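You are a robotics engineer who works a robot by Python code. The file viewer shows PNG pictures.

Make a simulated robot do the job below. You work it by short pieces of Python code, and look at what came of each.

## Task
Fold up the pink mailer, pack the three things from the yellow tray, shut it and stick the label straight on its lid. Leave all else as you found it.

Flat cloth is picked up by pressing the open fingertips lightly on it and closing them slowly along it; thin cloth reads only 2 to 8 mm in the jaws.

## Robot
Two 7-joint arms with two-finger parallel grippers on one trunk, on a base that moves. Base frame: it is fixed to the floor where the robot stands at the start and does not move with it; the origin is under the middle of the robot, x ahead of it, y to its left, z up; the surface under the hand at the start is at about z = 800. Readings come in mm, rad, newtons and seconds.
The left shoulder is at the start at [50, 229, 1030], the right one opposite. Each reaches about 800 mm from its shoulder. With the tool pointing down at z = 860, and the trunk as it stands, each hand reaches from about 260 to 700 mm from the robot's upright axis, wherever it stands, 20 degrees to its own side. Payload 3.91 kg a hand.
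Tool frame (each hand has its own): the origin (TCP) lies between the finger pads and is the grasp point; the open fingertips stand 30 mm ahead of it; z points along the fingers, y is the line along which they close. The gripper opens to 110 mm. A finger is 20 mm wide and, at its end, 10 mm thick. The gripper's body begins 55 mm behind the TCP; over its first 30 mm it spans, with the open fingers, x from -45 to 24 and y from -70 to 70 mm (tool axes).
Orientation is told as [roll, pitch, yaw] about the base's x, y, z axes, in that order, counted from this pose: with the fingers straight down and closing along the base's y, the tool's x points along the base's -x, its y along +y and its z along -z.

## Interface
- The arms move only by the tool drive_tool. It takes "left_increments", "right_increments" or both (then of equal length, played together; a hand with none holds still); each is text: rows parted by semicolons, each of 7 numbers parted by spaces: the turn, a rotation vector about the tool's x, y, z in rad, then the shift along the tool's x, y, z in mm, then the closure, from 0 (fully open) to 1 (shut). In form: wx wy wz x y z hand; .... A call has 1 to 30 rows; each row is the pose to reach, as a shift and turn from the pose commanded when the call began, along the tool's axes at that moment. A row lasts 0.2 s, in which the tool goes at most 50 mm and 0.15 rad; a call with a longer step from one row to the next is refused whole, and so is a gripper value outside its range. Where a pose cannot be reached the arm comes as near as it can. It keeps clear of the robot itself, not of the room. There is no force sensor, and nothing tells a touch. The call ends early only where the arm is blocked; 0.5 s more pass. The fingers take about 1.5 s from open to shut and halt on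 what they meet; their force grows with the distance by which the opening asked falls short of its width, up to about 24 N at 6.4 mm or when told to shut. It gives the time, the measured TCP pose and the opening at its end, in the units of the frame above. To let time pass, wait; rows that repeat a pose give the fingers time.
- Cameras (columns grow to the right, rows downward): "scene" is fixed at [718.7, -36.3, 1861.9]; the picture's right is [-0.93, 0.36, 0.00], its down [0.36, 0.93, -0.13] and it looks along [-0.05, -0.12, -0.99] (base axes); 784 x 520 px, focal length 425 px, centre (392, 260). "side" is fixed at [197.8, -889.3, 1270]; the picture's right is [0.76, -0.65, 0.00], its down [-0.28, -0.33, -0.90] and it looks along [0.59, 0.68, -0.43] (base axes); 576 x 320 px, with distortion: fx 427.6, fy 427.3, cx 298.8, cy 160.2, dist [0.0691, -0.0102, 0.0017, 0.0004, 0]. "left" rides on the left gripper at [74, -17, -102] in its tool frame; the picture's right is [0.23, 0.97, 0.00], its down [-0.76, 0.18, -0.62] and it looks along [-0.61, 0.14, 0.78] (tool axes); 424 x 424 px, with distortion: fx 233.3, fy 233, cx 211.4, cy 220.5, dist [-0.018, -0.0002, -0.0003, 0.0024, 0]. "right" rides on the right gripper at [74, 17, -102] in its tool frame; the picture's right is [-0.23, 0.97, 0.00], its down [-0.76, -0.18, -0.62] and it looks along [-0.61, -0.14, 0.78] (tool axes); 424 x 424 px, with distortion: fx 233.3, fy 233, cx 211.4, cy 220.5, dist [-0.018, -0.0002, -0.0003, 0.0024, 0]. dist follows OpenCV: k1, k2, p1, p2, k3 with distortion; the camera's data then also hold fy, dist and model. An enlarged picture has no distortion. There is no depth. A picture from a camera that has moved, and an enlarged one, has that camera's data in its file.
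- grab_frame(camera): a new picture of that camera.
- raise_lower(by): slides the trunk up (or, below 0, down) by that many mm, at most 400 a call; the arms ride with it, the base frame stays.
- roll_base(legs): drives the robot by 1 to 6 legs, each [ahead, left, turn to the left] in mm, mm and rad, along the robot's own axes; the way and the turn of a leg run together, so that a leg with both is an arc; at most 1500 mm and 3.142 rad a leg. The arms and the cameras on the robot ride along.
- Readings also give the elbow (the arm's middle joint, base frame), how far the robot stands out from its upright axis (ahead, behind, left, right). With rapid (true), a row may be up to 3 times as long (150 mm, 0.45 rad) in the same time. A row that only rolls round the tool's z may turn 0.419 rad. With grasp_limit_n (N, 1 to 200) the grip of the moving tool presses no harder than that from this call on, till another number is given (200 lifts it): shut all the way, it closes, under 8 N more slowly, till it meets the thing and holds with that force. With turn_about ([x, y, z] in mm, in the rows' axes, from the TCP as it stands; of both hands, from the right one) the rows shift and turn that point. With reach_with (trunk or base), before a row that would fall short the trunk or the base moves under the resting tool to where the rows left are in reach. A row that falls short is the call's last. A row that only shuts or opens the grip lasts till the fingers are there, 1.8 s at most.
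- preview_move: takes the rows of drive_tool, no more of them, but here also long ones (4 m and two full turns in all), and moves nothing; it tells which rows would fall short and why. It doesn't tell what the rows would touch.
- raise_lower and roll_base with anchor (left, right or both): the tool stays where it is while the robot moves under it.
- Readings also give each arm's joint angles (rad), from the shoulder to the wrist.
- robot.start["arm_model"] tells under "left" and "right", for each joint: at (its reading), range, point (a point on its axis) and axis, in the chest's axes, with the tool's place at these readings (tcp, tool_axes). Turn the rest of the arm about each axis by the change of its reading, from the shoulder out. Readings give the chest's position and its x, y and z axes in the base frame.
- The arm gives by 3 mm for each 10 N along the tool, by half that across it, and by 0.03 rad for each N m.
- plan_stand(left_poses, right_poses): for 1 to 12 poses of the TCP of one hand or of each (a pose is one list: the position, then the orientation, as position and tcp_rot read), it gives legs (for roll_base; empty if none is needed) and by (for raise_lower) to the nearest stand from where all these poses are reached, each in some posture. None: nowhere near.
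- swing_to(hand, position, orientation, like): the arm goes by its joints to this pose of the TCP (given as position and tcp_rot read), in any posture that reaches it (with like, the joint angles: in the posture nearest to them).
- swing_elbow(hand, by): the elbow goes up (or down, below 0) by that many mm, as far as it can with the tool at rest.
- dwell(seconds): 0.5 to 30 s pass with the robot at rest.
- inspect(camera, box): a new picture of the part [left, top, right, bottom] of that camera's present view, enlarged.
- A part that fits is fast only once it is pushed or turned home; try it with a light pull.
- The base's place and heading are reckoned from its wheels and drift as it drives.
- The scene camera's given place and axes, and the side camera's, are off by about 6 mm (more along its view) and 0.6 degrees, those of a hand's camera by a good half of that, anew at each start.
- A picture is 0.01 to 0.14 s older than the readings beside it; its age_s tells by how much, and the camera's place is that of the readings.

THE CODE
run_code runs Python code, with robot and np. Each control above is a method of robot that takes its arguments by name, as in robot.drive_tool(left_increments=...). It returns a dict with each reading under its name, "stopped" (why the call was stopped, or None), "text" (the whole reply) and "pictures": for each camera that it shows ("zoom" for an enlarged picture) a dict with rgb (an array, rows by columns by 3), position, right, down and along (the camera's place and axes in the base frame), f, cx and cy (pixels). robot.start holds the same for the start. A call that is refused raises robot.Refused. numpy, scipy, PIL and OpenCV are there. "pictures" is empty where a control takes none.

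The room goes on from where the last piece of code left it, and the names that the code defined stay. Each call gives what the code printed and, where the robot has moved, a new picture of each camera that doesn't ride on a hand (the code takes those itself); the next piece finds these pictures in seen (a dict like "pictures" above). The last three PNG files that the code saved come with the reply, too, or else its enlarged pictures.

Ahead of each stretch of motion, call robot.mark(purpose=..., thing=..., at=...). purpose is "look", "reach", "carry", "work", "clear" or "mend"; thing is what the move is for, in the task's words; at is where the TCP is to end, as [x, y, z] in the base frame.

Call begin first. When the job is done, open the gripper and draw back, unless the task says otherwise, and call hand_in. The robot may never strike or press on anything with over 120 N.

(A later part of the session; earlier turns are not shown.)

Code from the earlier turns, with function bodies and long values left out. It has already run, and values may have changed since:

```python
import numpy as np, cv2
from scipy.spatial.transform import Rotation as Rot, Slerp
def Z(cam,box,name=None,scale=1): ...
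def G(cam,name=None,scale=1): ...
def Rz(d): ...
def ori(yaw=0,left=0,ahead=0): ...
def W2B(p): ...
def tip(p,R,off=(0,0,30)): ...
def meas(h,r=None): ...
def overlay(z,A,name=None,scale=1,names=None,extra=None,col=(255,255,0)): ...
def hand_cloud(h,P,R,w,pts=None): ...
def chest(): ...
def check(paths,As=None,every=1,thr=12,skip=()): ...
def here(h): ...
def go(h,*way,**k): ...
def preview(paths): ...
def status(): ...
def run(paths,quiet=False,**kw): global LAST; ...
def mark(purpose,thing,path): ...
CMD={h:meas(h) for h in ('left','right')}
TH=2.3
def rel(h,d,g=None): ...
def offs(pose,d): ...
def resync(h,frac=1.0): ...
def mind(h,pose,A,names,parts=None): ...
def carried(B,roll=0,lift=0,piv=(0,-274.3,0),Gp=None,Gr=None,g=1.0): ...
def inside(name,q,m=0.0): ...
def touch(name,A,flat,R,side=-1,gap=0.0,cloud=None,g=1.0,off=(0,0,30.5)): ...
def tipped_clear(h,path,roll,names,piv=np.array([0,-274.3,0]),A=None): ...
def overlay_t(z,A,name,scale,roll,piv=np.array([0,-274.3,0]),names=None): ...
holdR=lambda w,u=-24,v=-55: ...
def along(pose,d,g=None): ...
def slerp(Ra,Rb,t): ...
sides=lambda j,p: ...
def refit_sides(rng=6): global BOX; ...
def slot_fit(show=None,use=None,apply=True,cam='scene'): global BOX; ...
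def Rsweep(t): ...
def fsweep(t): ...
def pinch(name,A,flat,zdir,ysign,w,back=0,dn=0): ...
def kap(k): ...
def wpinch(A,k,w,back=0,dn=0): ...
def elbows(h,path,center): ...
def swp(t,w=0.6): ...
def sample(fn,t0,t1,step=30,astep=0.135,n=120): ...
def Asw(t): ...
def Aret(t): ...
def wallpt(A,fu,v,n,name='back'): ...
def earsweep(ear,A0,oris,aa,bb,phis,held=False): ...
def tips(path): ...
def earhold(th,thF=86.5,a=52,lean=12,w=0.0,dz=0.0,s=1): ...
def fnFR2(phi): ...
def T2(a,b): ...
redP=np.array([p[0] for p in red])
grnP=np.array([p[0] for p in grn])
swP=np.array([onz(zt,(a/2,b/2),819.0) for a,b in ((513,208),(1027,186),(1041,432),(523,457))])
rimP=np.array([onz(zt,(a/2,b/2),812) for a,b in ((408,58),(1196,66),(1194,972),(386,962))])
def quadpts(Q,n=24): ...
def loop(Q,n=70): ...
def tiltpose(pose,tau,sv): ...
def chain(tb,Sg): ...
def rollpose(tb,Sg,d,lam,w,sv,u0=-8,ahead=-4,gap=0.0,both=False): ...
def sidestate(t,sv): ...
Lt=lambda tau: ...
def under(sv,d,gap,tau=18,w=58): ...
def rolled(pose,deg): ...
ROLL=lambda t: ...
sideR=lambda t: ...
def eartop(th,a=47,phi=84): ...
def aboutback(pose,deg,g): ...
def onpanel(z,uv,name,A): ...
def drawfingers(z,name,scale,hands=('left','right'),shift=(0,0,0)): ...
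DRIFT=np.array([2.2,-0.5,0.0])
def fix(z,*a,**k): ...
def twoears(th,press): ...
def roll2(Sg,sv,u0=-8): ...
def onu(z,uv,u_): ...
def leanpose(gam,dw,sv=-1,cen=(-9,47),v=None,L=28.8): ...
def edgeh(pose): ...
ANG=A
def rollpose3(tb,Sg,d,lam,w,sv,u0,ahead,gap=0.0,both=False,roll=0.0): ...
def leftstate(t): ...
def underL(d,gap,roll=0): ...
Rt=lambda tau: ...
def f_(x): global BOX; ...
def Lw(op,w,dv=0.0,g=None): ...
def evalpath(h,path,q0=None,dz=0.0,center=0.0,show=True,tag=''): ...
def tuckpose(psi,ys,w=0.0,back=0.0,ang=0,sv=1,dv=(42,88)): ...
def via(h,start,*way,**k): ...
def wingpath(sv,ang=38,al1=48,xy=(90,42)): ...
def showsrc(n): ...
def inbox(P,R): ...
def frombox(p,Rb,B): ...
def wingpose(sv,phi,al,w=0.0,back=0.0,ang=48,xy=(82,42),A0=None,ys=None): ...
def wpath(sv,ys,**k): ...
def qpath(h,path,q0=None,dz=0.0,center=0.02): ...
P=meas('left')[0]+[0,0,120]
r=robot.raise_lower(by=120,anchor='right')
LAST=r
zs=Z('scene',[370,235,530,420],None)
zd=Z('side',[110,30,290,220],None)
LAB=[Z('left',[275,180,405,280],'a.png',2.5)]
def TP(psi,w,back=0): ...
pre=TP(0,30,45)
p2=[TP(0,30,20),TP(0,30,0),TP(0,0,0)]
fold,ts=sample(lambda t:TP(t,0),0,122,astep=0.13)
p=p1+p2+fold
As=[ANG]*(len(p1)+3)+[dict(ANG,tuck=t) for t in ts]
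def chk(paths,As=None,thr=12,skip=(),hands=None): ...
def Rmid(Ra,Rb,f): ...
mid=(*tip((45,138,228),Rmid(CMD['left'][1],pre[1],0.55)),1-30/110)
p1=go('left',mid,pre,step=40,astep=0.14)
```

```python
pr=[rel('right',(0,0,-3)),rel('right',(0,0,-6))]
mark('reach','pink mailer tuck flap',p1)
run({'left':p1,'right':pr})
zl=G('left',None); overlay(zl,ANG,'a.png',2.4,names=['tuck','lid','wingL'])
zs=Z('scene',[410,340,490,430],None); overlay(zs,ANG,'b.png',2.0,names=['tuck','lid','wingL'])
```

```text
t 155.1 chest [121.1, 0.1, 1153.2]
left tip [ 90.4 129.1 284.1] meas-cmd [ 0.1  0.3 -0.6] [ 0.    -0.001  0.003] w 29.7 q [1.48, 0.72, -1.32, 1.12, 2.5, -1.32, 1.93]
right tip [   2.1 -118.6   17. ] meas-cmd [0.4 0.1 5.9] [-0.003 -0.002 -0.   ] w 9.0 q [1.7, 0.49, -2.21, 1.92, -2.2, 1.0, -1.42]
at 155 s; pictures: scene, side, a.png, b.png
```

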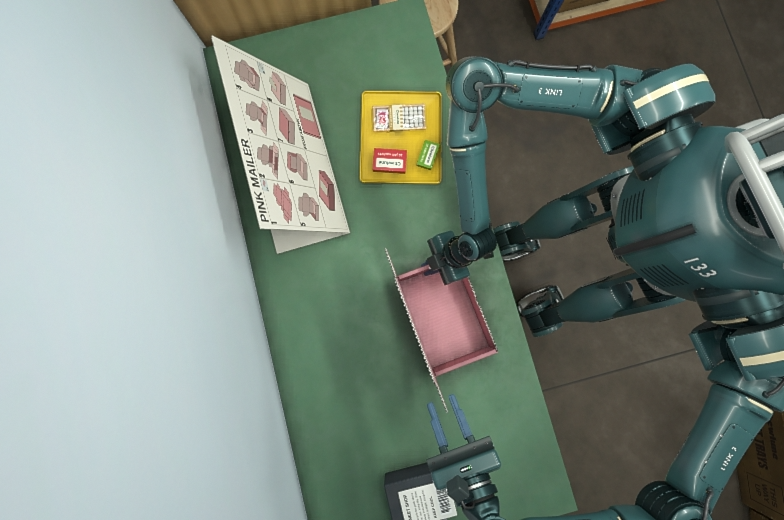

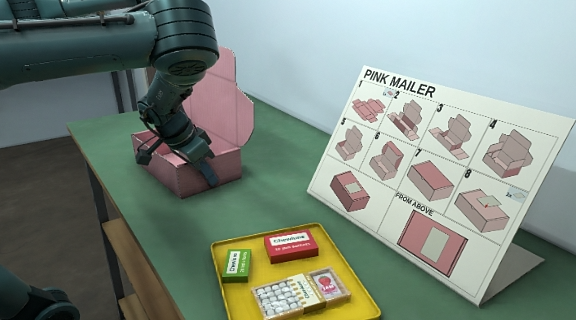

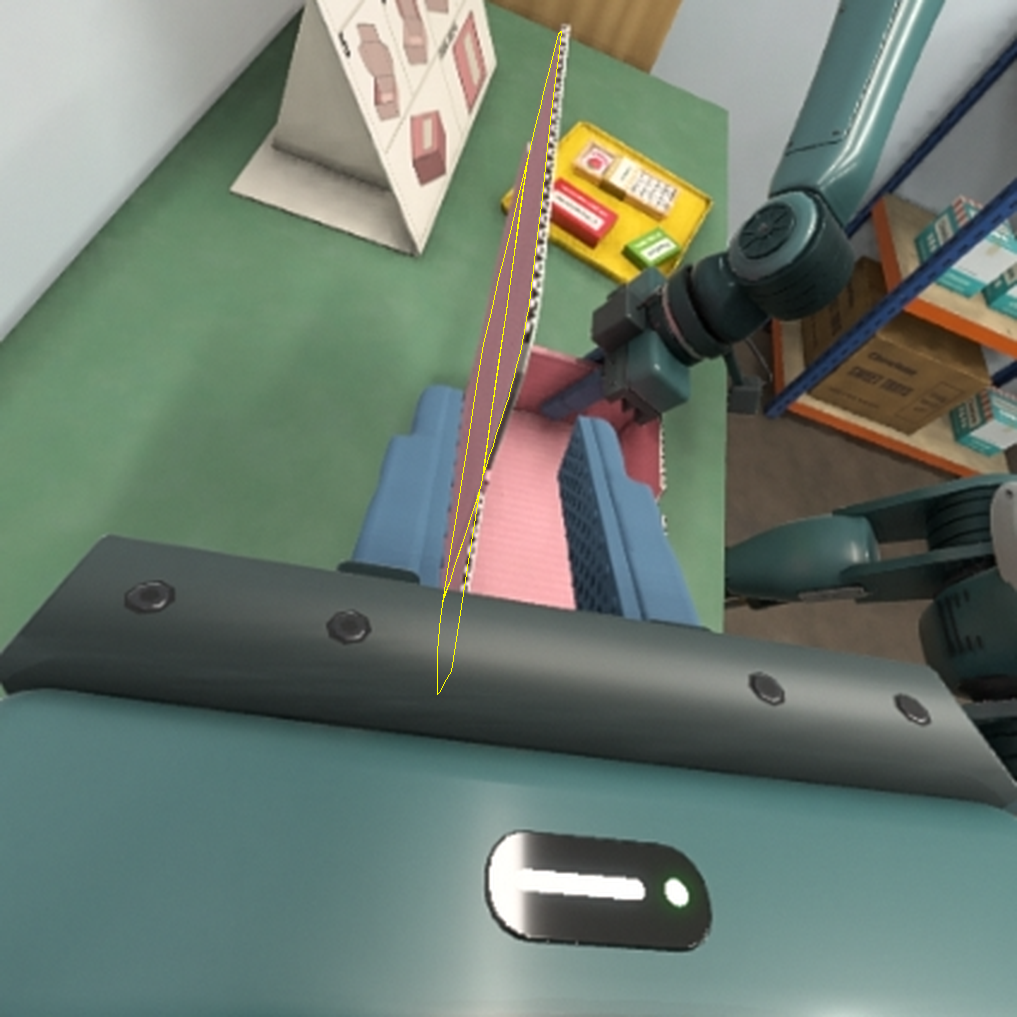

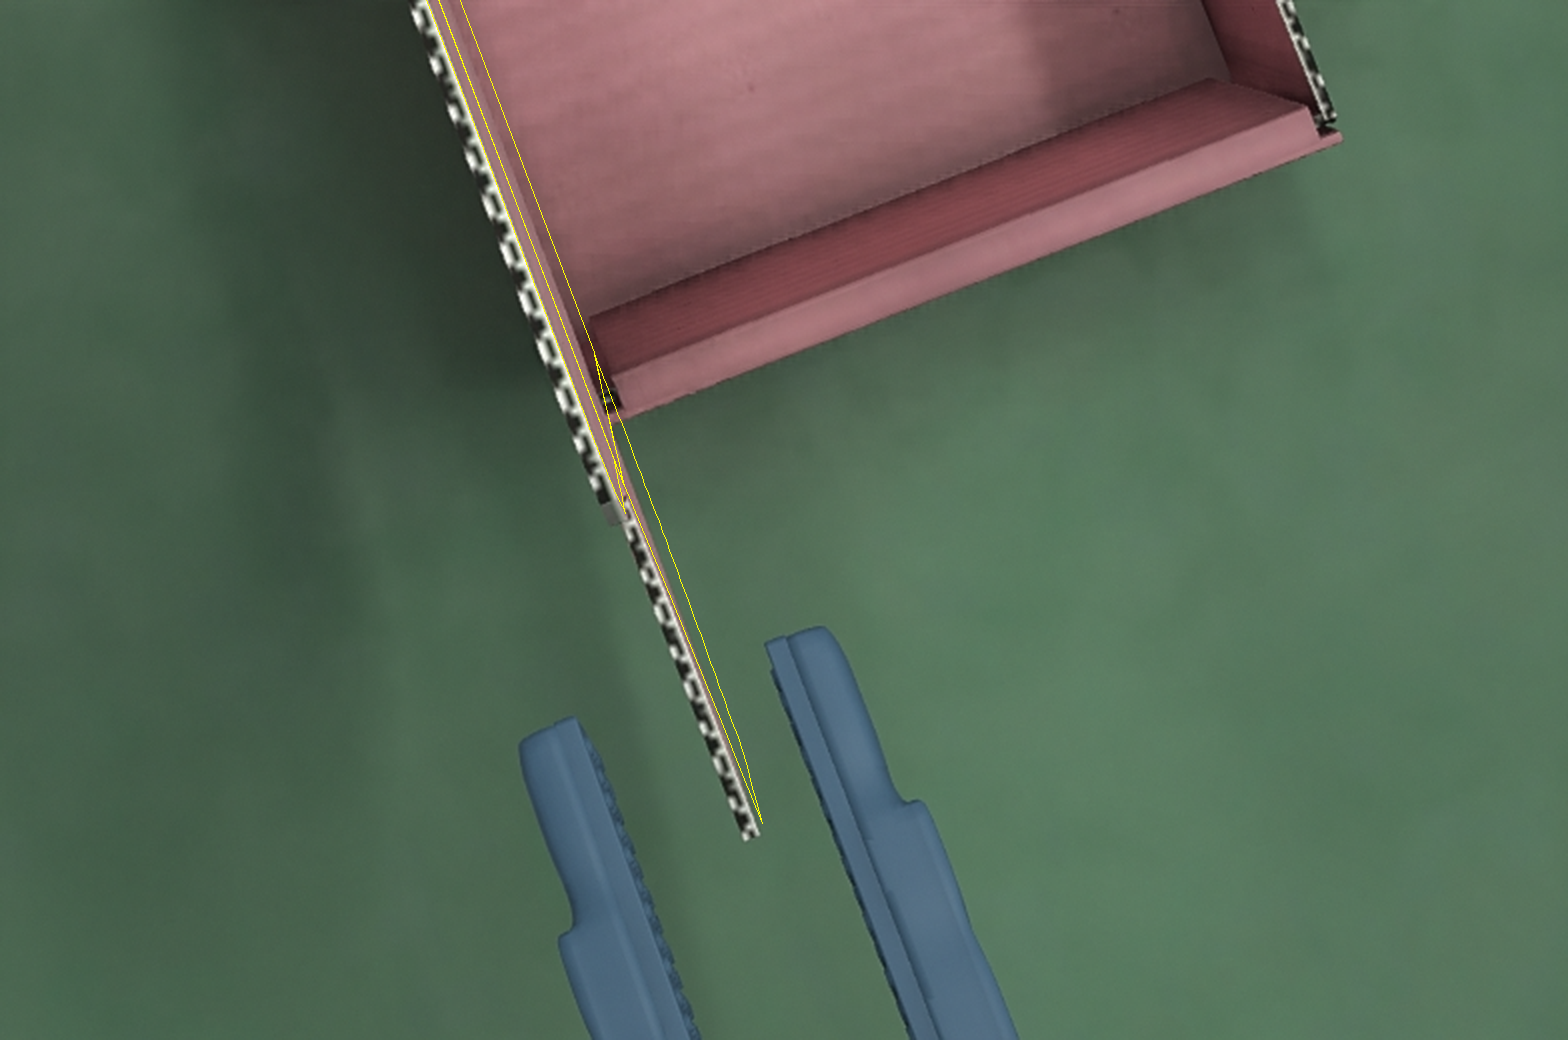

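```python
ANG['lid']=-3.0
def TP(psi,w,back=0): return tuckpose(psi,1,w,back,25,dv=(42,82))
p2=[TP(0,30,25),TP(0,24,6),TP(0,18,0),TP(0,0,0)]
mark('reach','pink mailer tuck flap',p2)
run({'left':p2})
fold,ts=sample(lambda t:TP(t,0),0,118,astep=0.135)
chk({'left':fold},[dict(ANG,tuck=t) for t in ts])
if LAST['left_gripper_width']<4:
    mark('work','pink mailer tuck flap',fold)
    run({'left':fold})
A=dict(ANG,tuck=118)
zl=G('left',None); overlay(zl,A,'a.png',2.0,names=['tuck','lid','wingL'])
zs=Z('scene',[370,235,530,440],None); overlay(zs,A,'b.png',1.6,names=['tuck','lid','wingL'])
zd=Z('side',[150,20,290,160],None); overlay(zd,A,'c.png',2.4,names=['tuck','lid','wingL','wingR'])
```

```text
t 156.9 chest [121.2, 0.1, 1153.1]
left tip [ 88.2  82.  264.1] meas-cmd [-0.1  0.  -1.6] [0.001 0.    0.003] w 2.4 q [1.44, 0.66, -1.32, 1.18, 2.46, -1.21, 1.96]
right tip [   2.2 -118.5   17. ] meas-cmd [0.5 0.2 5.9] [-0.003 -0.002 -0.   ] w 9.0 q [1.7, 0.49, -2.21, 1.92, -2.2, 1.0, -1.42]
reach {'left': (np.float64(0.44), 'j5', 0)}
{'left fing tuck': (-1.1, 15)}
t 160.5 chest [120.9, -0.0, 1153.0]
left tip [ 47.   83.3 208.8] meas-cmd [-0.5  1.3  2.3] [ 0.002 -0.011  0.001] w 2.3 q [0.43, 0.63, -0.49, 1.67, 2.37, -0.7, -0.32]
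right tip [   2.4 -115.1   16.2] meas-cmd [0.7 3.5 5. ] [ 0.001 -0.003  0.   ] w 9.0 q [1.7, 0.49, -2.21, 1.92, -2.2, 0.99, -1.42]
at 161 s; pictures: scene, side, a.png, b.png, c.png
```

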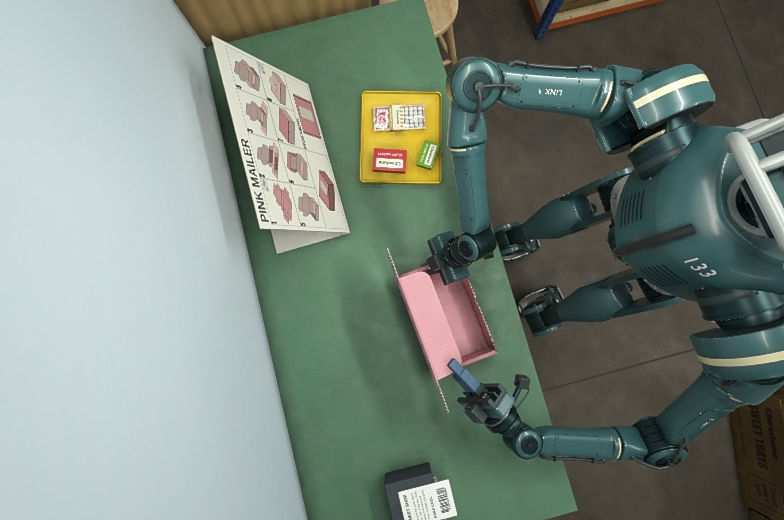

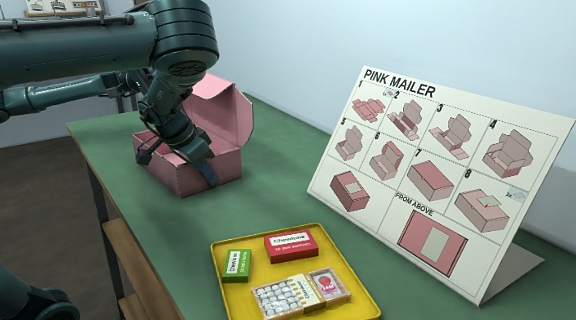

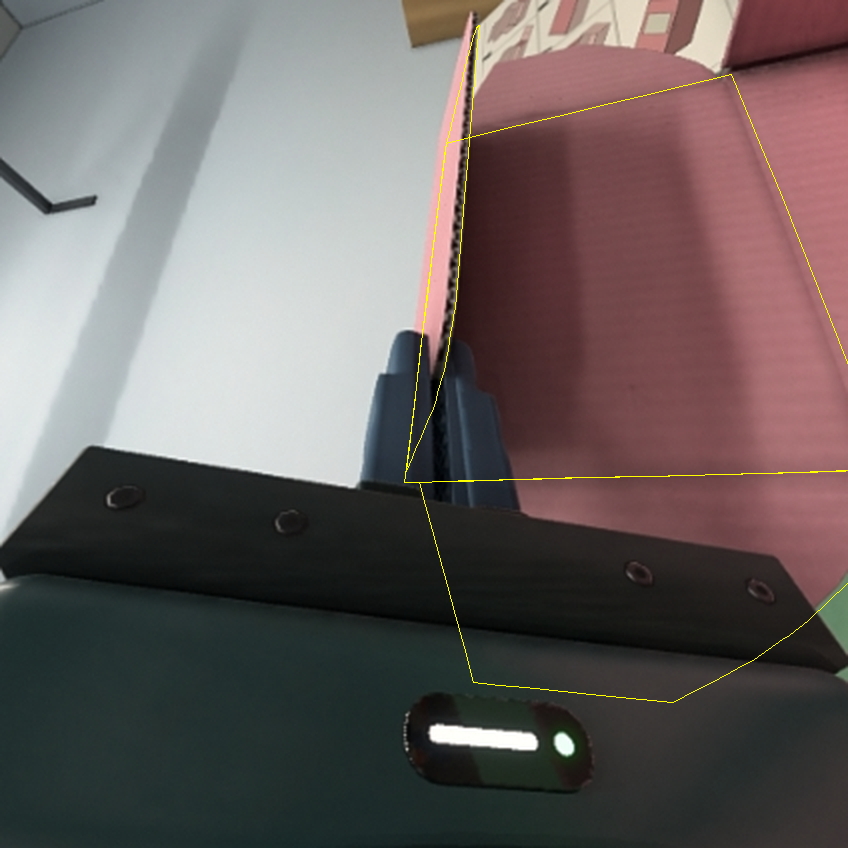

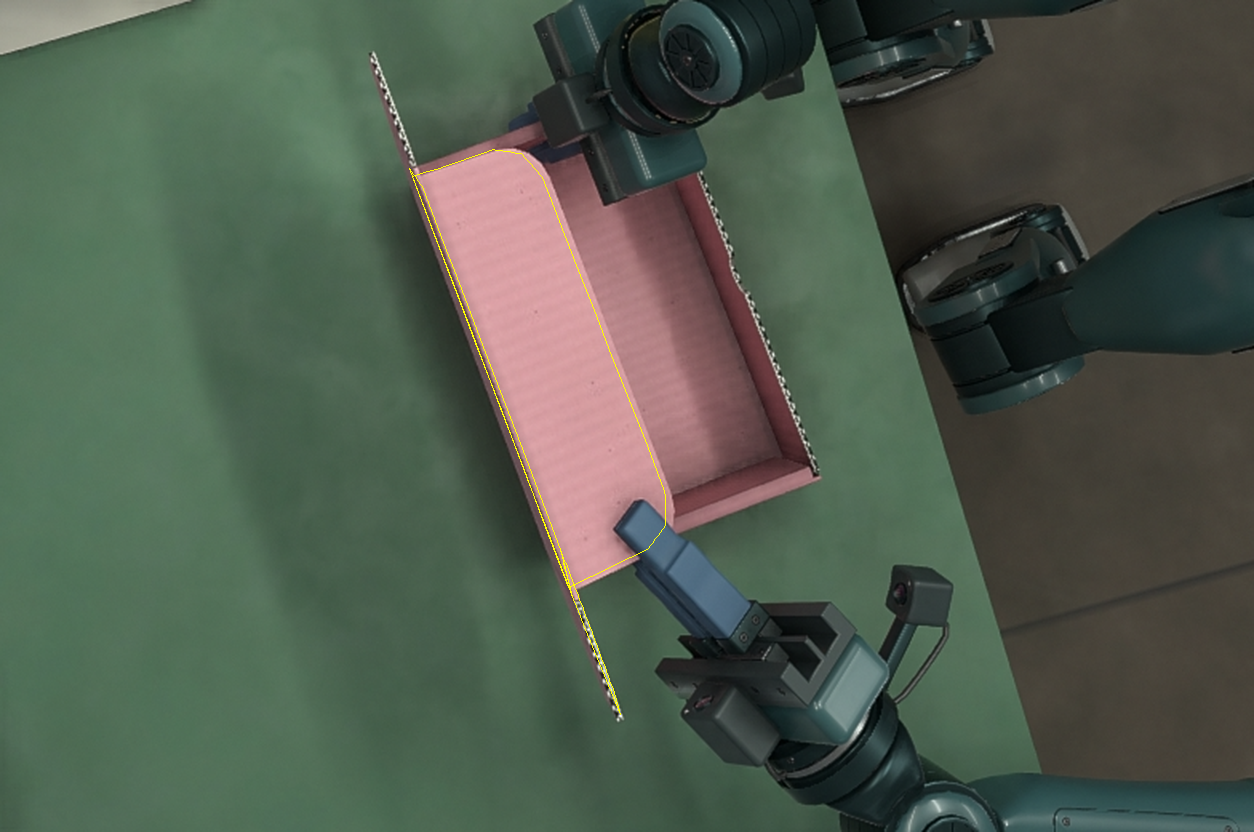

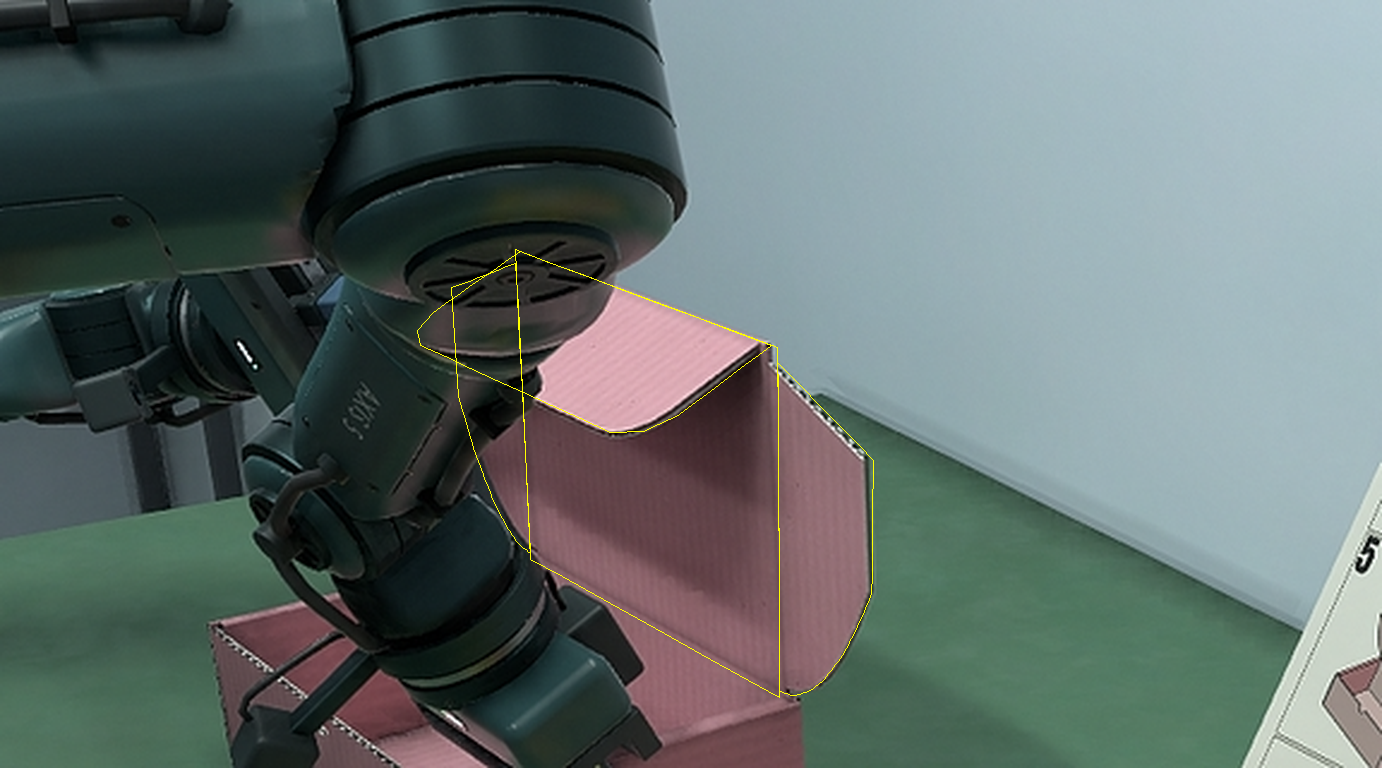

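```python
def ty(pose,dy,g=None): return (pose[0]+pose[1][:,1]*dy,pose[1],pose[2] if g is None else g)
T118=TP(118,0)
r1=ty(TP(118,22),-9); r2=ty(TP(118,40,4),-18); r3=ty(TP(118,40,45),-18)
AL0=180-ANG['back']-ANG['lid']
wpre=wingpose(1,0,AL0,32,58)
tips([r1,r2,r3,wpre])
mid=(*tip((52,175,212),Rmid(r3[1],wpre[1],0.55)),1-36/110)
pl=[r1,r2]+via('left',r2,r3,mid,wpre,step=35,astep=0.135); tips(pl)
As=[dict(ANG,tuck=100),dict(ANG,tuck=70)]+[dict(ANG,tuck=60)]*(len(pl)-2)
chk({'left':pl},As,thr=20)
def wpath(sv,ys,al1=44,**k):
    p=[wingpose(sv,0,AL0,30,58,ys=ys,**k),wingpose(sv,0,AL0,30,0,ys=ys,**k)]
    p+=[wingpose(sv,f,AL0,0,0,ys=ys,**k) for f in np.linspace(0,95,8)[1:]]
    p+=[wingpose(sv,95,a,0,0,ys=ys,**k) for a in np.linspace(AL0,al1,8)[1:]]
    return p
print(len(pl))
preview({'left':pl[::2]+wpath(1,None)})
s=(*tip((0,-45,150),ori(0,0,-15)),0.5)
for ys in (-1,1):
    w=wpath(-1,ys); preview({'right':[s]+w})
for psi in (55,60,65):
    A=dict(ANG,tuck=psi); out=[]
    for phi,al in [(0,AL0),(45,AL0),(70,AL0),(95,AL0),(95,60),(92,50),(92,44)]:
        A.update(wingL=phi,wingR=phi,lid=180-A['back']-al)
        p=wingpose(-1,phi,al,14,0,ys=-1)
        out.append((round(mind('right',p,A,['tuck','lid'])),round(mind('right',p,A,['front','topR','outR'])),round(min((W2B(pp)[:,2]-r).min() for pp,r in hand_cloud('right',p[0],p[1],14).values()))))
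    print(psi,out)
```

```text
[[44, 82, 215], [38, 86, 222], [23, 123, 215], [84, 190, 201]]
[[44, 82, 215], [38, 86, 222], [27, 110, 217], [22, 126, 215], [22, 137, 214], [25, 146, 214], [29, 155, 214], [35, 162, 214], [42, 168, 214], [48, 173, 213], [54, 176, 211], [59, 179, 209], [64, 181, 207], [70, 184, 205], [75, 186, 203], [80, 188, 202], [84, 190, 201]]
reach {'left': (np.float64(0.33), 'j6', 16)}
{'left fing tuck': (-0.9, 1), 'left fing wingL': (7.9, 10)}
17
every row is in reach
right hand would fall short: row 10, 11, 12, 13, 14, 15, 16, 17 (row 10: joint 7 at its end (1 is at the shoulder); short by 4.0 mm and 1.623 rad; another posture of the arm reaches the last pose; with reach_with the robot looks for a place from which the rows are in reach)
right hand would fall short: row 2, 3, 4, 5, 6, 16, 17 (row 2: joint 7 at its end (1 is at the shoulder); short by 93.0 mm and 0.768 rad; another posture of the arm reaches the last pose; with reach_with the robot looks for a place from which the rows are in reach)
55 [(34, 83, 150), (34, 78, 152), (34, 76, 153), (31, 76, 154), (31, 38, 111), (33, 24, 79), (33, 14, 52)]
60 [(34, 83, 150), (34, 78, 152), (34, 76, 153), (25, 76, 154), (25, 38, 111), (28, 24, 79), (28, 14, 52)]
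65 [(34, 83, 150), (34, 78, 152), (34, 76, 153), (20, 76, 154), (20, 38, 111), (22, 24, 79), (22, 14, 52)]
at 161 s; pictures: scene, side
```

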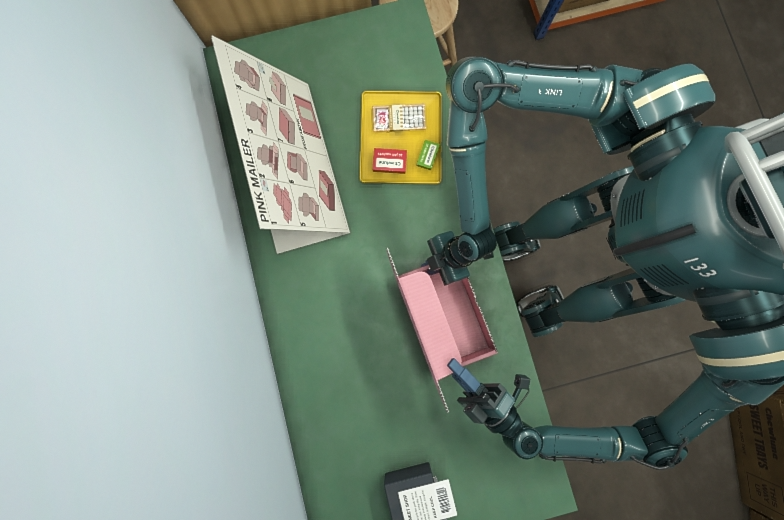

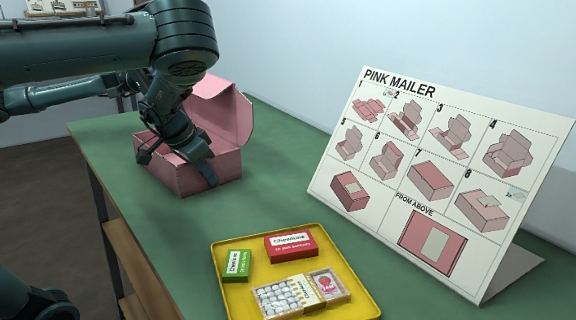

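```python
def rows2(h,path):
    P0,R0=CMD[h]; out=[]; prev=np.zeros(3)
    for P,R,g in path:
        rv=Rot.from_matrix(R0.T@R).as_rotvec(); n=np.linalg.norm(rv)
        if n>1e-6:
            c=[rv*(n+k*2*np.pi)/n for k in(0,-1,1)]; rv=min(c,key=lambda x:np.linalg.norm(x-prev))
        prev=rv; out.append(' '.join('%.4f'%x for x in [*rv,*(R0.T@(P-P0)),g]))
    return ';'.join(out)
def pv(h,path): print(robot.preview_move(**{h+'_increments':rows2(h,path)})['text'])
w=wpath(-1,-1); pv('right',[s]+w)
mid=(*tip((54,186,216),Rmid(r3[1],wpre[1],0.55)),1-36/110)
wpre=wingpose(1,0,AL0,32,62)
pl=[r1,r2]+via('left',r2,r3,mid,wpre,step=35,astep=0.135); tips(pl)
As=[dict(ANG,tuck=100),dict(ANG,tuck=70)]+[dict(ANG,tuck=60)]*(len(pl)-2)
chk({'left':pl},As,thr=20)
```

```text
right hand would fall short: row 16, 17 (row 16: joint 3, 5 at its end (1 is at the shoulder); short by 12.0 mm and 0.14 rad; another posture of the arm reaches the last pose; with reach_with the robot looks for a place from which the rows are in reach)
[[44, 82, 215], [38, 86, 222], [27, 110, 217], [22, 127, 215], [23, 139, 214], [25, 151, 215], [30, 163, 216], [36, 172, 217], [43, 180, 218], [50, 185, 217], [56, 186, 215], [61, 187, 213], [66, 188, 211], [71, 190, 208], [76, 191, 207], [80, 192, 205], [84, 192, 204]]
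reach {'left': (np.float64(0.32), 'j6', 16)}
{'left fing tuck': (-0.9, 1), 'left fing wingL': (17.7, 10)}
at 161 s; pictures: scene, side
```

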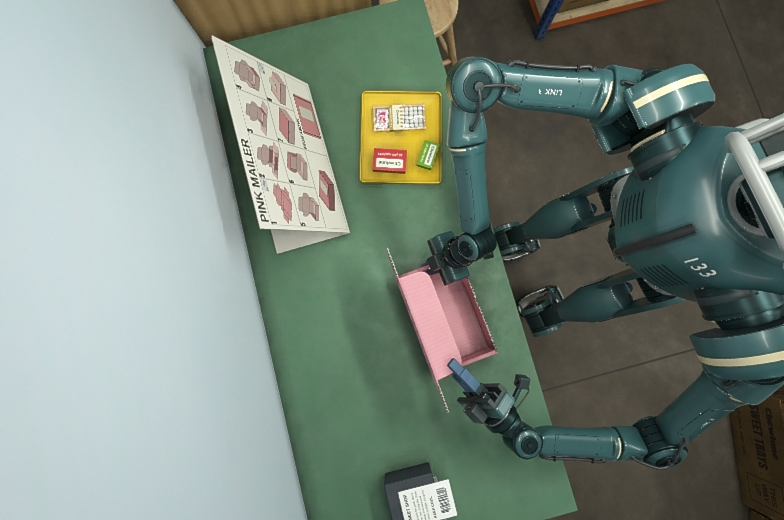

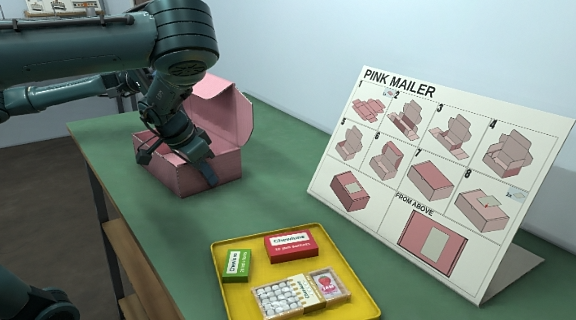

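```python
print(np.round(swP,1),np.round(redP,1),np.round(grnP,1),np.round(rimP,1),DRIFT)
def dr(P): P=np.array(P,float).copy(); P[:,:2]+=np.array(DRIFT)[:2]; return P
SW,RD,GR,RM=[dr(x) for x in (swP,redP,grnP,rimP)]
loop=lambda P:np.vstack([P,P[:1]])
zs=Z('scene',[352,84,452,190],None); overlay(zs,ANG,'a.png',2.2,names=['wingR'],extra=[loop(x) for x in (SW,RD,GR,RM)],col=(0,0,255))
zd=Z('side',[205,215,385,320],None); overlay(zd,ANG,'b.png',2.4,names=['wingR'],extra=[loop(x) for x in (SW,RD,GR,RM)],col=(0,0,255))
for ang,xy in [(56,(82,46)),(60,(82,48)),(64,(80,50)),(68,(80,52))]:
  for psi in (56,62):
    A=dict(ANG,tuck=psi); out=[]
    for phi,al in [(0,AL0),(45,AL0),(70,AL0),(95,AL0),(95,60),(92,50),(92,44)]:
        A.update(wingL=phi,wingR=phi,lid=180-A['back']-al)
        p=wingpose(-1,phi,al,14,0,ang,xy,ys=-1)
        out.append((round(mind('right',p,A,['tuck','lid'])),round(mind('right',p,A,['front','topR','outR']))))
    print(ang,psi,out)
  pv('right',[s]+wpath(-1,-1,ang=ang,xy=xy))
```

```text
[[[ 578.4 -563.5  819. ]]

 [[ 449.8 -521.3  819. ]]

 [[ 471.  -456.6  819. ]]

 [[ 599.9 -498.1  819. ]]] [[ 614.5 -453.6  821.2]
 [ 537.9 -418.9  821.2]
 [ 561.6 -367.2  821.5]
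 [ 638.1 -401.6  820.8]] [[ 483.7 -430.4  817.1]
 [ 452.9 -405.7  817.4]
 [ 497.  -351.7  817.2]
 [ 527.9 -376.3  816.7]] [[[ 588.9 -616.6  812. ]]

 [[ 393.7 -540.1  812. ]]

 [[ 485.6 -308.7  812. ]]

 [[ 679.9 -385.2  812. ]]] [ 2.2 -0.5  0. ]
Traceback (most recent call last):
  File "code165", line 4, in <module>
    SW,RD,GR,RM=[dr(x) for x in (swP,redP,grnP,rimP)]
                 ~~^^^
  File "code165", line 3, in dr
    def dr(P): P=np.array(P,float).copy(); P[:,:2]+=np.array(DRIFT)[:2]; return P
                                           ^^^^^^^^^^^^^^^^^^^^^^^^^^^^
ValueError: operands could not be broadcast together with shapes (4,1,3) (2,) (4,1,3)
at 161 s; pictures: none, as the robot has not moved
```

```python
def dr(P): return np.array(P,float).reshape(-1,3)+np.array(DRIFT)
SW,RD,GR,RM=[dr(x) for x in (swP,redP,grnP,rimP)]
lp=lambda P:np.vstack([P,P[:1]])
zs=Z('scene',[352,84,452,190],None); overlay(zs,ANG,'a.png',2.2,names=['wingR'],extra=[lp(x) for x in (SW,RD,GR,RM)],col=(0,0,255))
zd=Z('side',[205,215,385,320],None); overlay(zd,ANG,'b.png',2.4,names=['wingR'],extra=[lp(x) for x in (SW,RD,GR,RM)],col=(0,0,255))
for ang,xy in [(56,(82,46)),(60,(82,48)),(64,(80,50)),(68,(80,52))]:
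  for psi in (56,62):
    A=dict(ANG,tuck=psi); out=[]
    for phi,al in [(0,AL0),(45,AL0),(70,AL0),(95,AL0),(95,60),(92,50),(92,44)]:
        A.update(wingL=phi,wingR=phi,lid=180-A['back']-al)
        p=wingpose(-1,phi,al,14,0,ang,xy,ys=-1)
        out.append((round(mind('right',p,A,['tuck','lid'])),round(mind('right',p,A,['front','topR','outR']))))
    print(ang,psi,out)
  pv('right',[s]+wpath(-1,-1,ang=ang,xy=xy))
```

```text
56 56 [(37, 87), (37, 79), (33, 77), (20, 77), (20, 36), (23, 21), (23, 12)]
56 62 [(37, 87), (37, 79), (27, 77), (13, 77), (13, 36), (16, 21), (16, 12)]
right hand would fall short: row 17 (row 17: joint 3, 5 at its end (1 is at the shoulder); short by 15.0 mm and 0.157 rad; another posture of the arm reaches the last pose; with reach_with the robot looks for a place from which the rows are in reach)
60 56 [(39, 88), (39, 80), (28, 78), (15, 78), (15, 36), (18, 20), (18, 10)]
60 62 [(39, 88), (39, 80), (23, 78), (9, 78), (9, 36), (11, 20), (11, 10)]
right hand would fall short: row 17 (row 17: joint 3, 5 at its end (1 is at the shoulder); short by 9.0 mm and 0.07 rad; another posture of the arm reaches the last pose; with reach_with the robot looks for a place from which the rows are in reach)
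64 56 [(40, 88), (39, 80), (25, 77), (11, 77), (11, 33), (14, 18), (14, 8)]
64 62 [(40, 88), (35, 80), (20, 77), (4, 77), (4, 33), (8, 18), (8, 8)]
right hand would fall short: row 17 (row 17: joint 3, 5 at its end (1 is at the shoulder); short by 4.0 mm and 0.035 rad; another posture of the arm reaches the last pose; with reach_with the robot looks for a place from which the rows are in reach)
68 56 [(42, 88), (35, 81), (20, 78), (5, 78), (5, 33), (9, 17), (9, 6)]
68 62 [(42, 88), (31, 81), (16, 78), (0, 78), (0, 33), (3, 17), (3, 6)]
every row is in reach
at 161 s; pictures: scene, side, a.png, b.png
```

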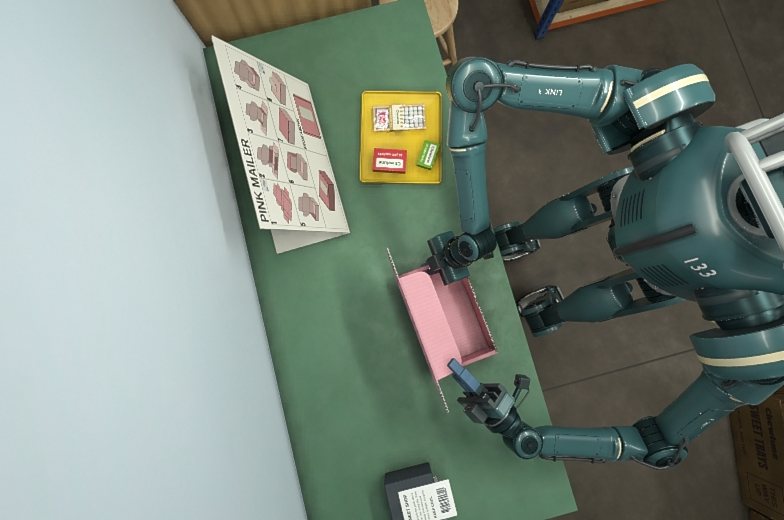

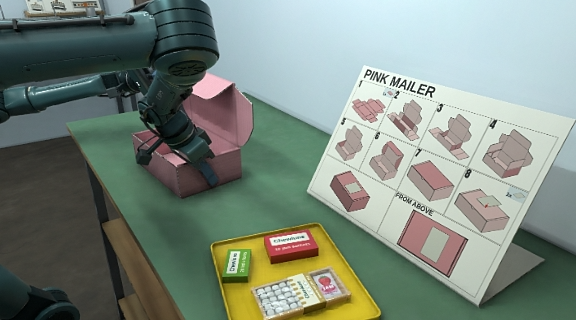

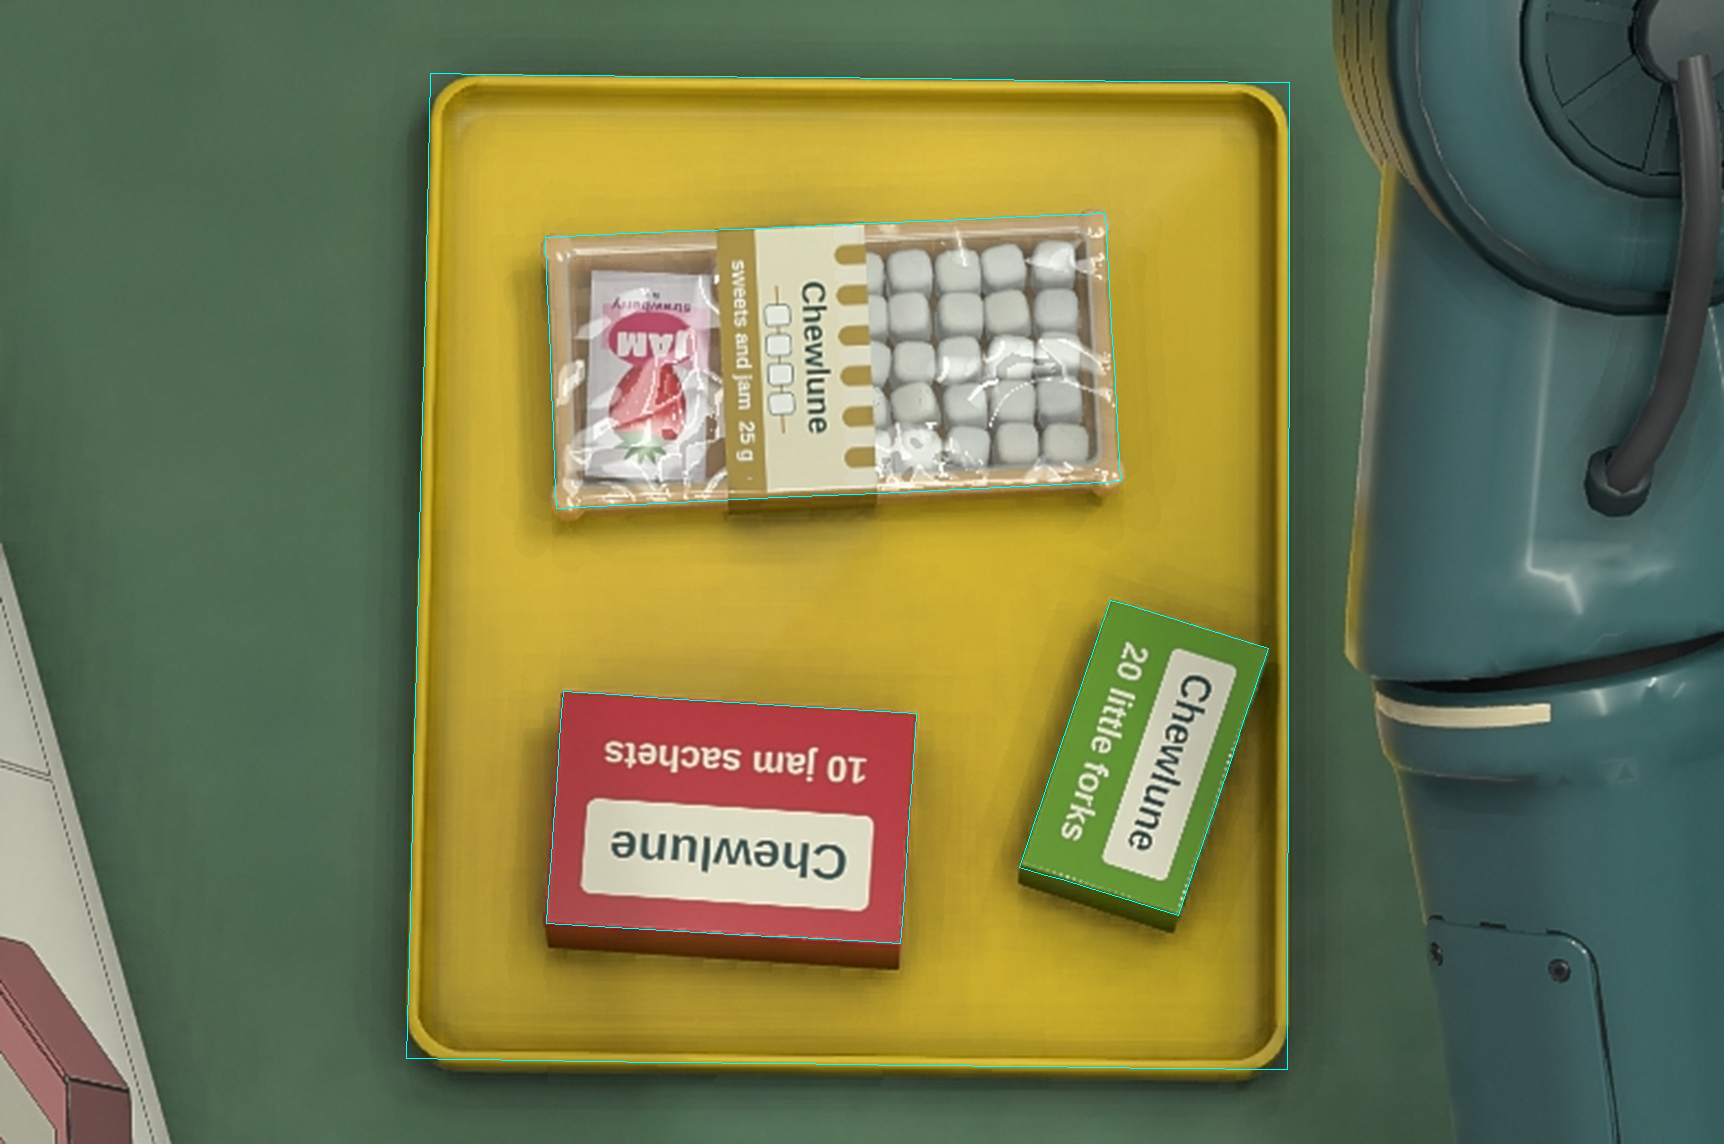

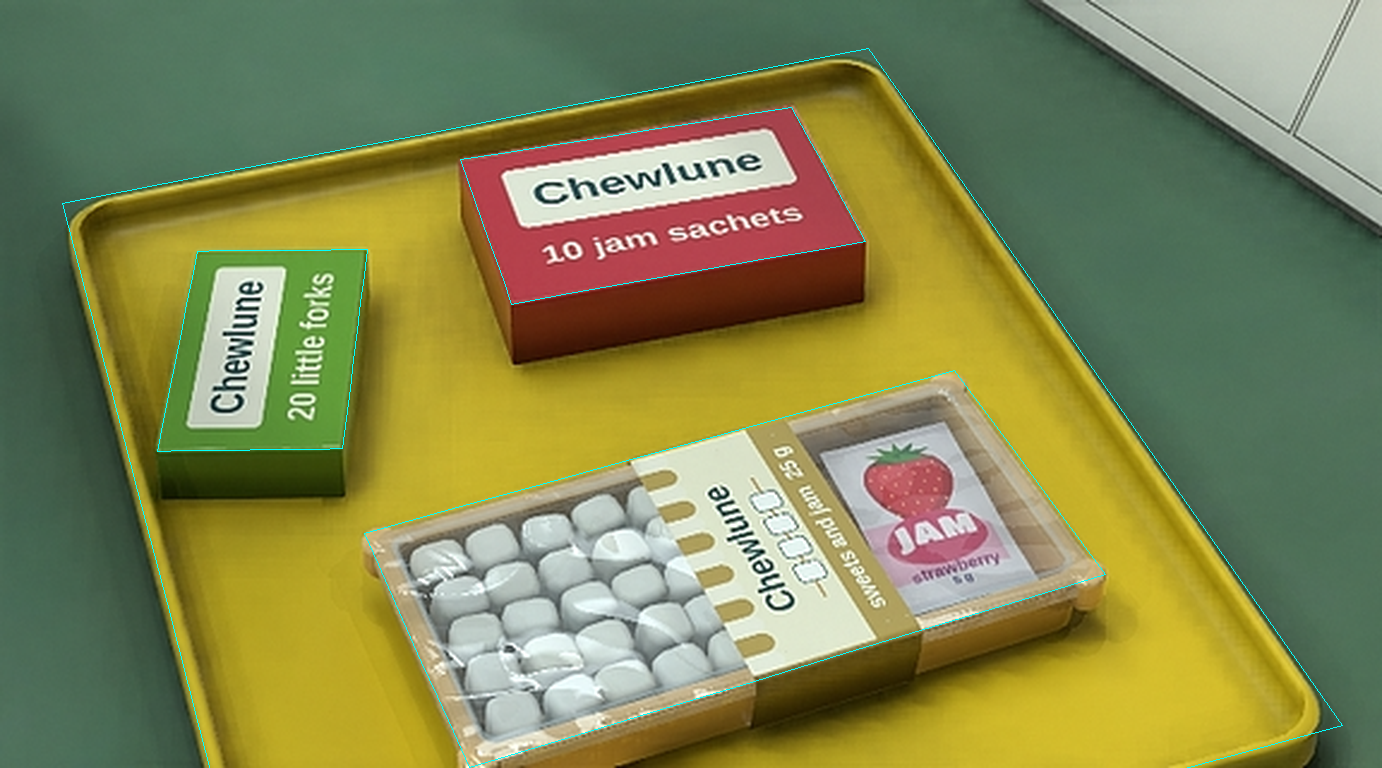

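```python
FLOOR=804.3
def wtip(p,R,op): return (np.array(p,float)-R@[0,0,30],R,1-op/110)
def axis(Q,i=0):
    a=Q[i]-Q[i+1]+Q[(i+3)%4]-Q[i+2]; return np.degrees(np.arctan2(a[1],a[0]))
print(axis(SW),axis(RD),axis(GR),SW.mean(0),RD.mean(0),GR.mean(0))
def tiph(lean): return 3.0+10*np.sin(np.radians(lean))
def grasp(c,yaw,lean,op,du=0.0):
    R=Rz(yaw)@ori(0,0,-lean); return wtip(np.r_[np.array(c[:2])+(Rz(yaw)@[du,0,0])[:2],FLOOR+tiph(lean)],R,op)
def place(u,v,lean,op,du=0.0,dw=0.0): return (*tip((u+du,v,TH+tiph(lean)+dw),ori(0,0,-lean)),1-op/110)
gS=grasp(SW.mean(0),axis(SW),15,86,du=-2); hS=along(gS,65)
P0,R0_=meas('right'); R0_=CMD['right'][1]
o1=(P0+[0,0,1.0],R0_,1-26/110)
up=(*tip((-8,-120,96),R0_),1-30/110)
mid=(*tip((-45,-260,118),Rmid(R0_,hS[1],0.5)),1-70/110)
prr=[here('right')]*3+[(P0*[1,1,0]+[0,0,CMD['right'][0][2]+3],R0_,1-12/110),o1]+via('right',o1,offs(o1,(0,0,35)),up,mid,hS,step=42,astep=0.135)
print(len(prr),len(pl)); tips(prr)
n=max(len(prr),len(pl)); As=[dict(ANG,tuck=100),dict(ANG,tuck=70)]+[dict(ANG,tuck=60)]*(n-2)
chk({'left':pl,'right':prr},As,thr=20)
chk({'right':prr[8:]},As[8:],thr=25)
A=dict(ANG,tuck=58)
for nm,(u,v,lean,op) in dict(S=(2,46,15,80),R=(26,-47,18,70),G=(-44,-47,3,82)).items():
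    for dw in (0,20,40,60,80,100):
        du=-dw*np.tan(np.radians(lean)) if nm=='R' else 0
        p=place(u,v,lean,op,du,dw)
        print(nm,dw,[round(mind('right',p,A,[k])) for k in ['tuck','lid','front','topR','inR','topL','inL','wingR']])
```

```text
-18.022391013227406 -24.31441870224614 -38.61173463366622 [ 526.974 -510.364  819.   ] [ 590.233 -410.817  821.175] [ 492.555 -391.508  817.095]
19 17
[[2, -119, 11], [2, -119, 11], [2, -119, 11], [2, -115, 14], [2, -115, 17], [2, -115, 43], [-1, -116, 76], [-10, -122, 98], [-19, -145, 107], [-29, -186, 114], [-39, -232, 117], [-48, -273, 118], [-56, -311, 116], [-64, -348, 113], [-72, -385, 107], [-79, -419, 100], [-85, -451, 92], [-90, -480, 82], [-94, -505, 73]]
reach {'left': (np.float64(0.32), 'j6', 18), 'right': (np.float64(0.19), 'j3', 15)}
{'left fing tuck': (-0.9, 1), 'left fing wingL': (17.7, 10), 'right fing table': (6.7, 0), 'right fing floor': (4.4, 0), 'right fing ebR': (-0.5, 2), 'right fing efR': (-0.5, 0), 'right fing outR': (-0.2, 0), 'right fing topR': (-1.0, 2), 'right fing inR': (-1.1, 2), 'right body front': (17.1, 0), 'right body efR': (0.5, 0), 'right body outR': (-0.2, 3), 'right body topR': (-0.2, 2), 'right body inR': (-0.1, 0)}
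reach {'right': (np.float64(0.18), 'j3', 10)}
{}
S 0 [36, 56, 33, 97, 97, 8, 8, 118]
S 20 [29, 57, 43, 100, 100, 11, 11, 119]
S 40 [26, 58, 57, 103, 103, 11, 11, 119]
S 60 [27, 59, 63, 104, 104, 16, 16, 120]
S 80 [28, 61, 68, 109, 109, 18, 18, 121]
S 100 [22, 62, 74, 112, 112, 33, 33, 122]
R 0 [26, 37, 23, 6, 6, 98, 98, 54]
R 20 [23, 45, 44, 15, 15, 101, 101, 60]
R 40 [26, 53, 60, 15, 15, 107, 107, 61]
R 60 [33, 60, 66, 20, 20, 110, 110, 62]
R 80 [38, 67, 66, 22, 22, 115, 115, 69]
R 100 [36, 75, 66, 35, 35, 118, 118, 76]
G 0 [34, 81, 13, 6, 6, 98, 98, 90]
G 20 [28, 82, 19, 9, 9, 102, 102, 91]
G 40 [26, 83, 20, 9, 9, 103, 103, 92]
G 60 [29, 84, 21, 14, 14, 105, 105, 93]
G 80 [36, 86, 24, 17, 17, 109, 109, 94]
G 100 [37, 87, 36, 31, 31, 112, 112, 95]
at 161 s; pictures: none, as the robot has not moved
```

```python
P0=P0+[0,-1.8,0]
o1=(P0+[0,0,1.0],R0_,1-27/110)
prr=[here('right')]*3+[(P0*[1,1,0]+[0,0,CMD['right'][0][2]+3],R0_,1-12/110),o1]+via('right',o1,offs(o1,(0,0,35)),up,mid,hS,step=42,astep=0.135)
mark('reach','sweets tray',prr)
run({'left':pl,'right':prr})
A=dict(ANG,tuck=58)
zl=G('left',None); overlay(zl,A,'a.png',2.0,names=['tuck','lid','wingL'])
zs=Z('scene',[370,235,530,440],None); overlay(zs,A,'b.png',1.6,names=['tuck','lid','wingL','wingR','front','topL','topR'])
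zr=G('right',None)
def fing(pose,op):
    out=[]
    for s in(-1,1):
        q=np.array([[-10,s*op/2,30],[10,s*op/2,30],[10,s*(op/2+10),30],[-10,s*(op/2+10),30],[-10,s*op/2,30]]); out.append(q@pose[1].T+pose[0])
    return out
overlay(zr,A,'c.png',2.4,names=['wingR'],extra=[lp(x) for x in (SW,RD,GR,RM)]+fing(gS,86))
```

```text
t 165.7 chest [120.6, -0.7, 1151.2]
left tip [ 84.  192.6 203.8] meas-cmd [-0.4  0.1  0.4] [0.006 0.003 0.003] w 32.2 q [1.21, 0.63, -0.78, 1.12, 1.74, -1.7, -1.09]
right tip [ -93.4 -505.5   71.7] meas-cmd [ 0.8 -0.5 -1.1] [ 0.005  0.001 -0.001] w 86.0 q [1.94, 1.66, -2.13, 1.89, -1.81, 1.18, -2.54]
at 166 s; pictures: scene, side, a.png, b.png, c.png
```

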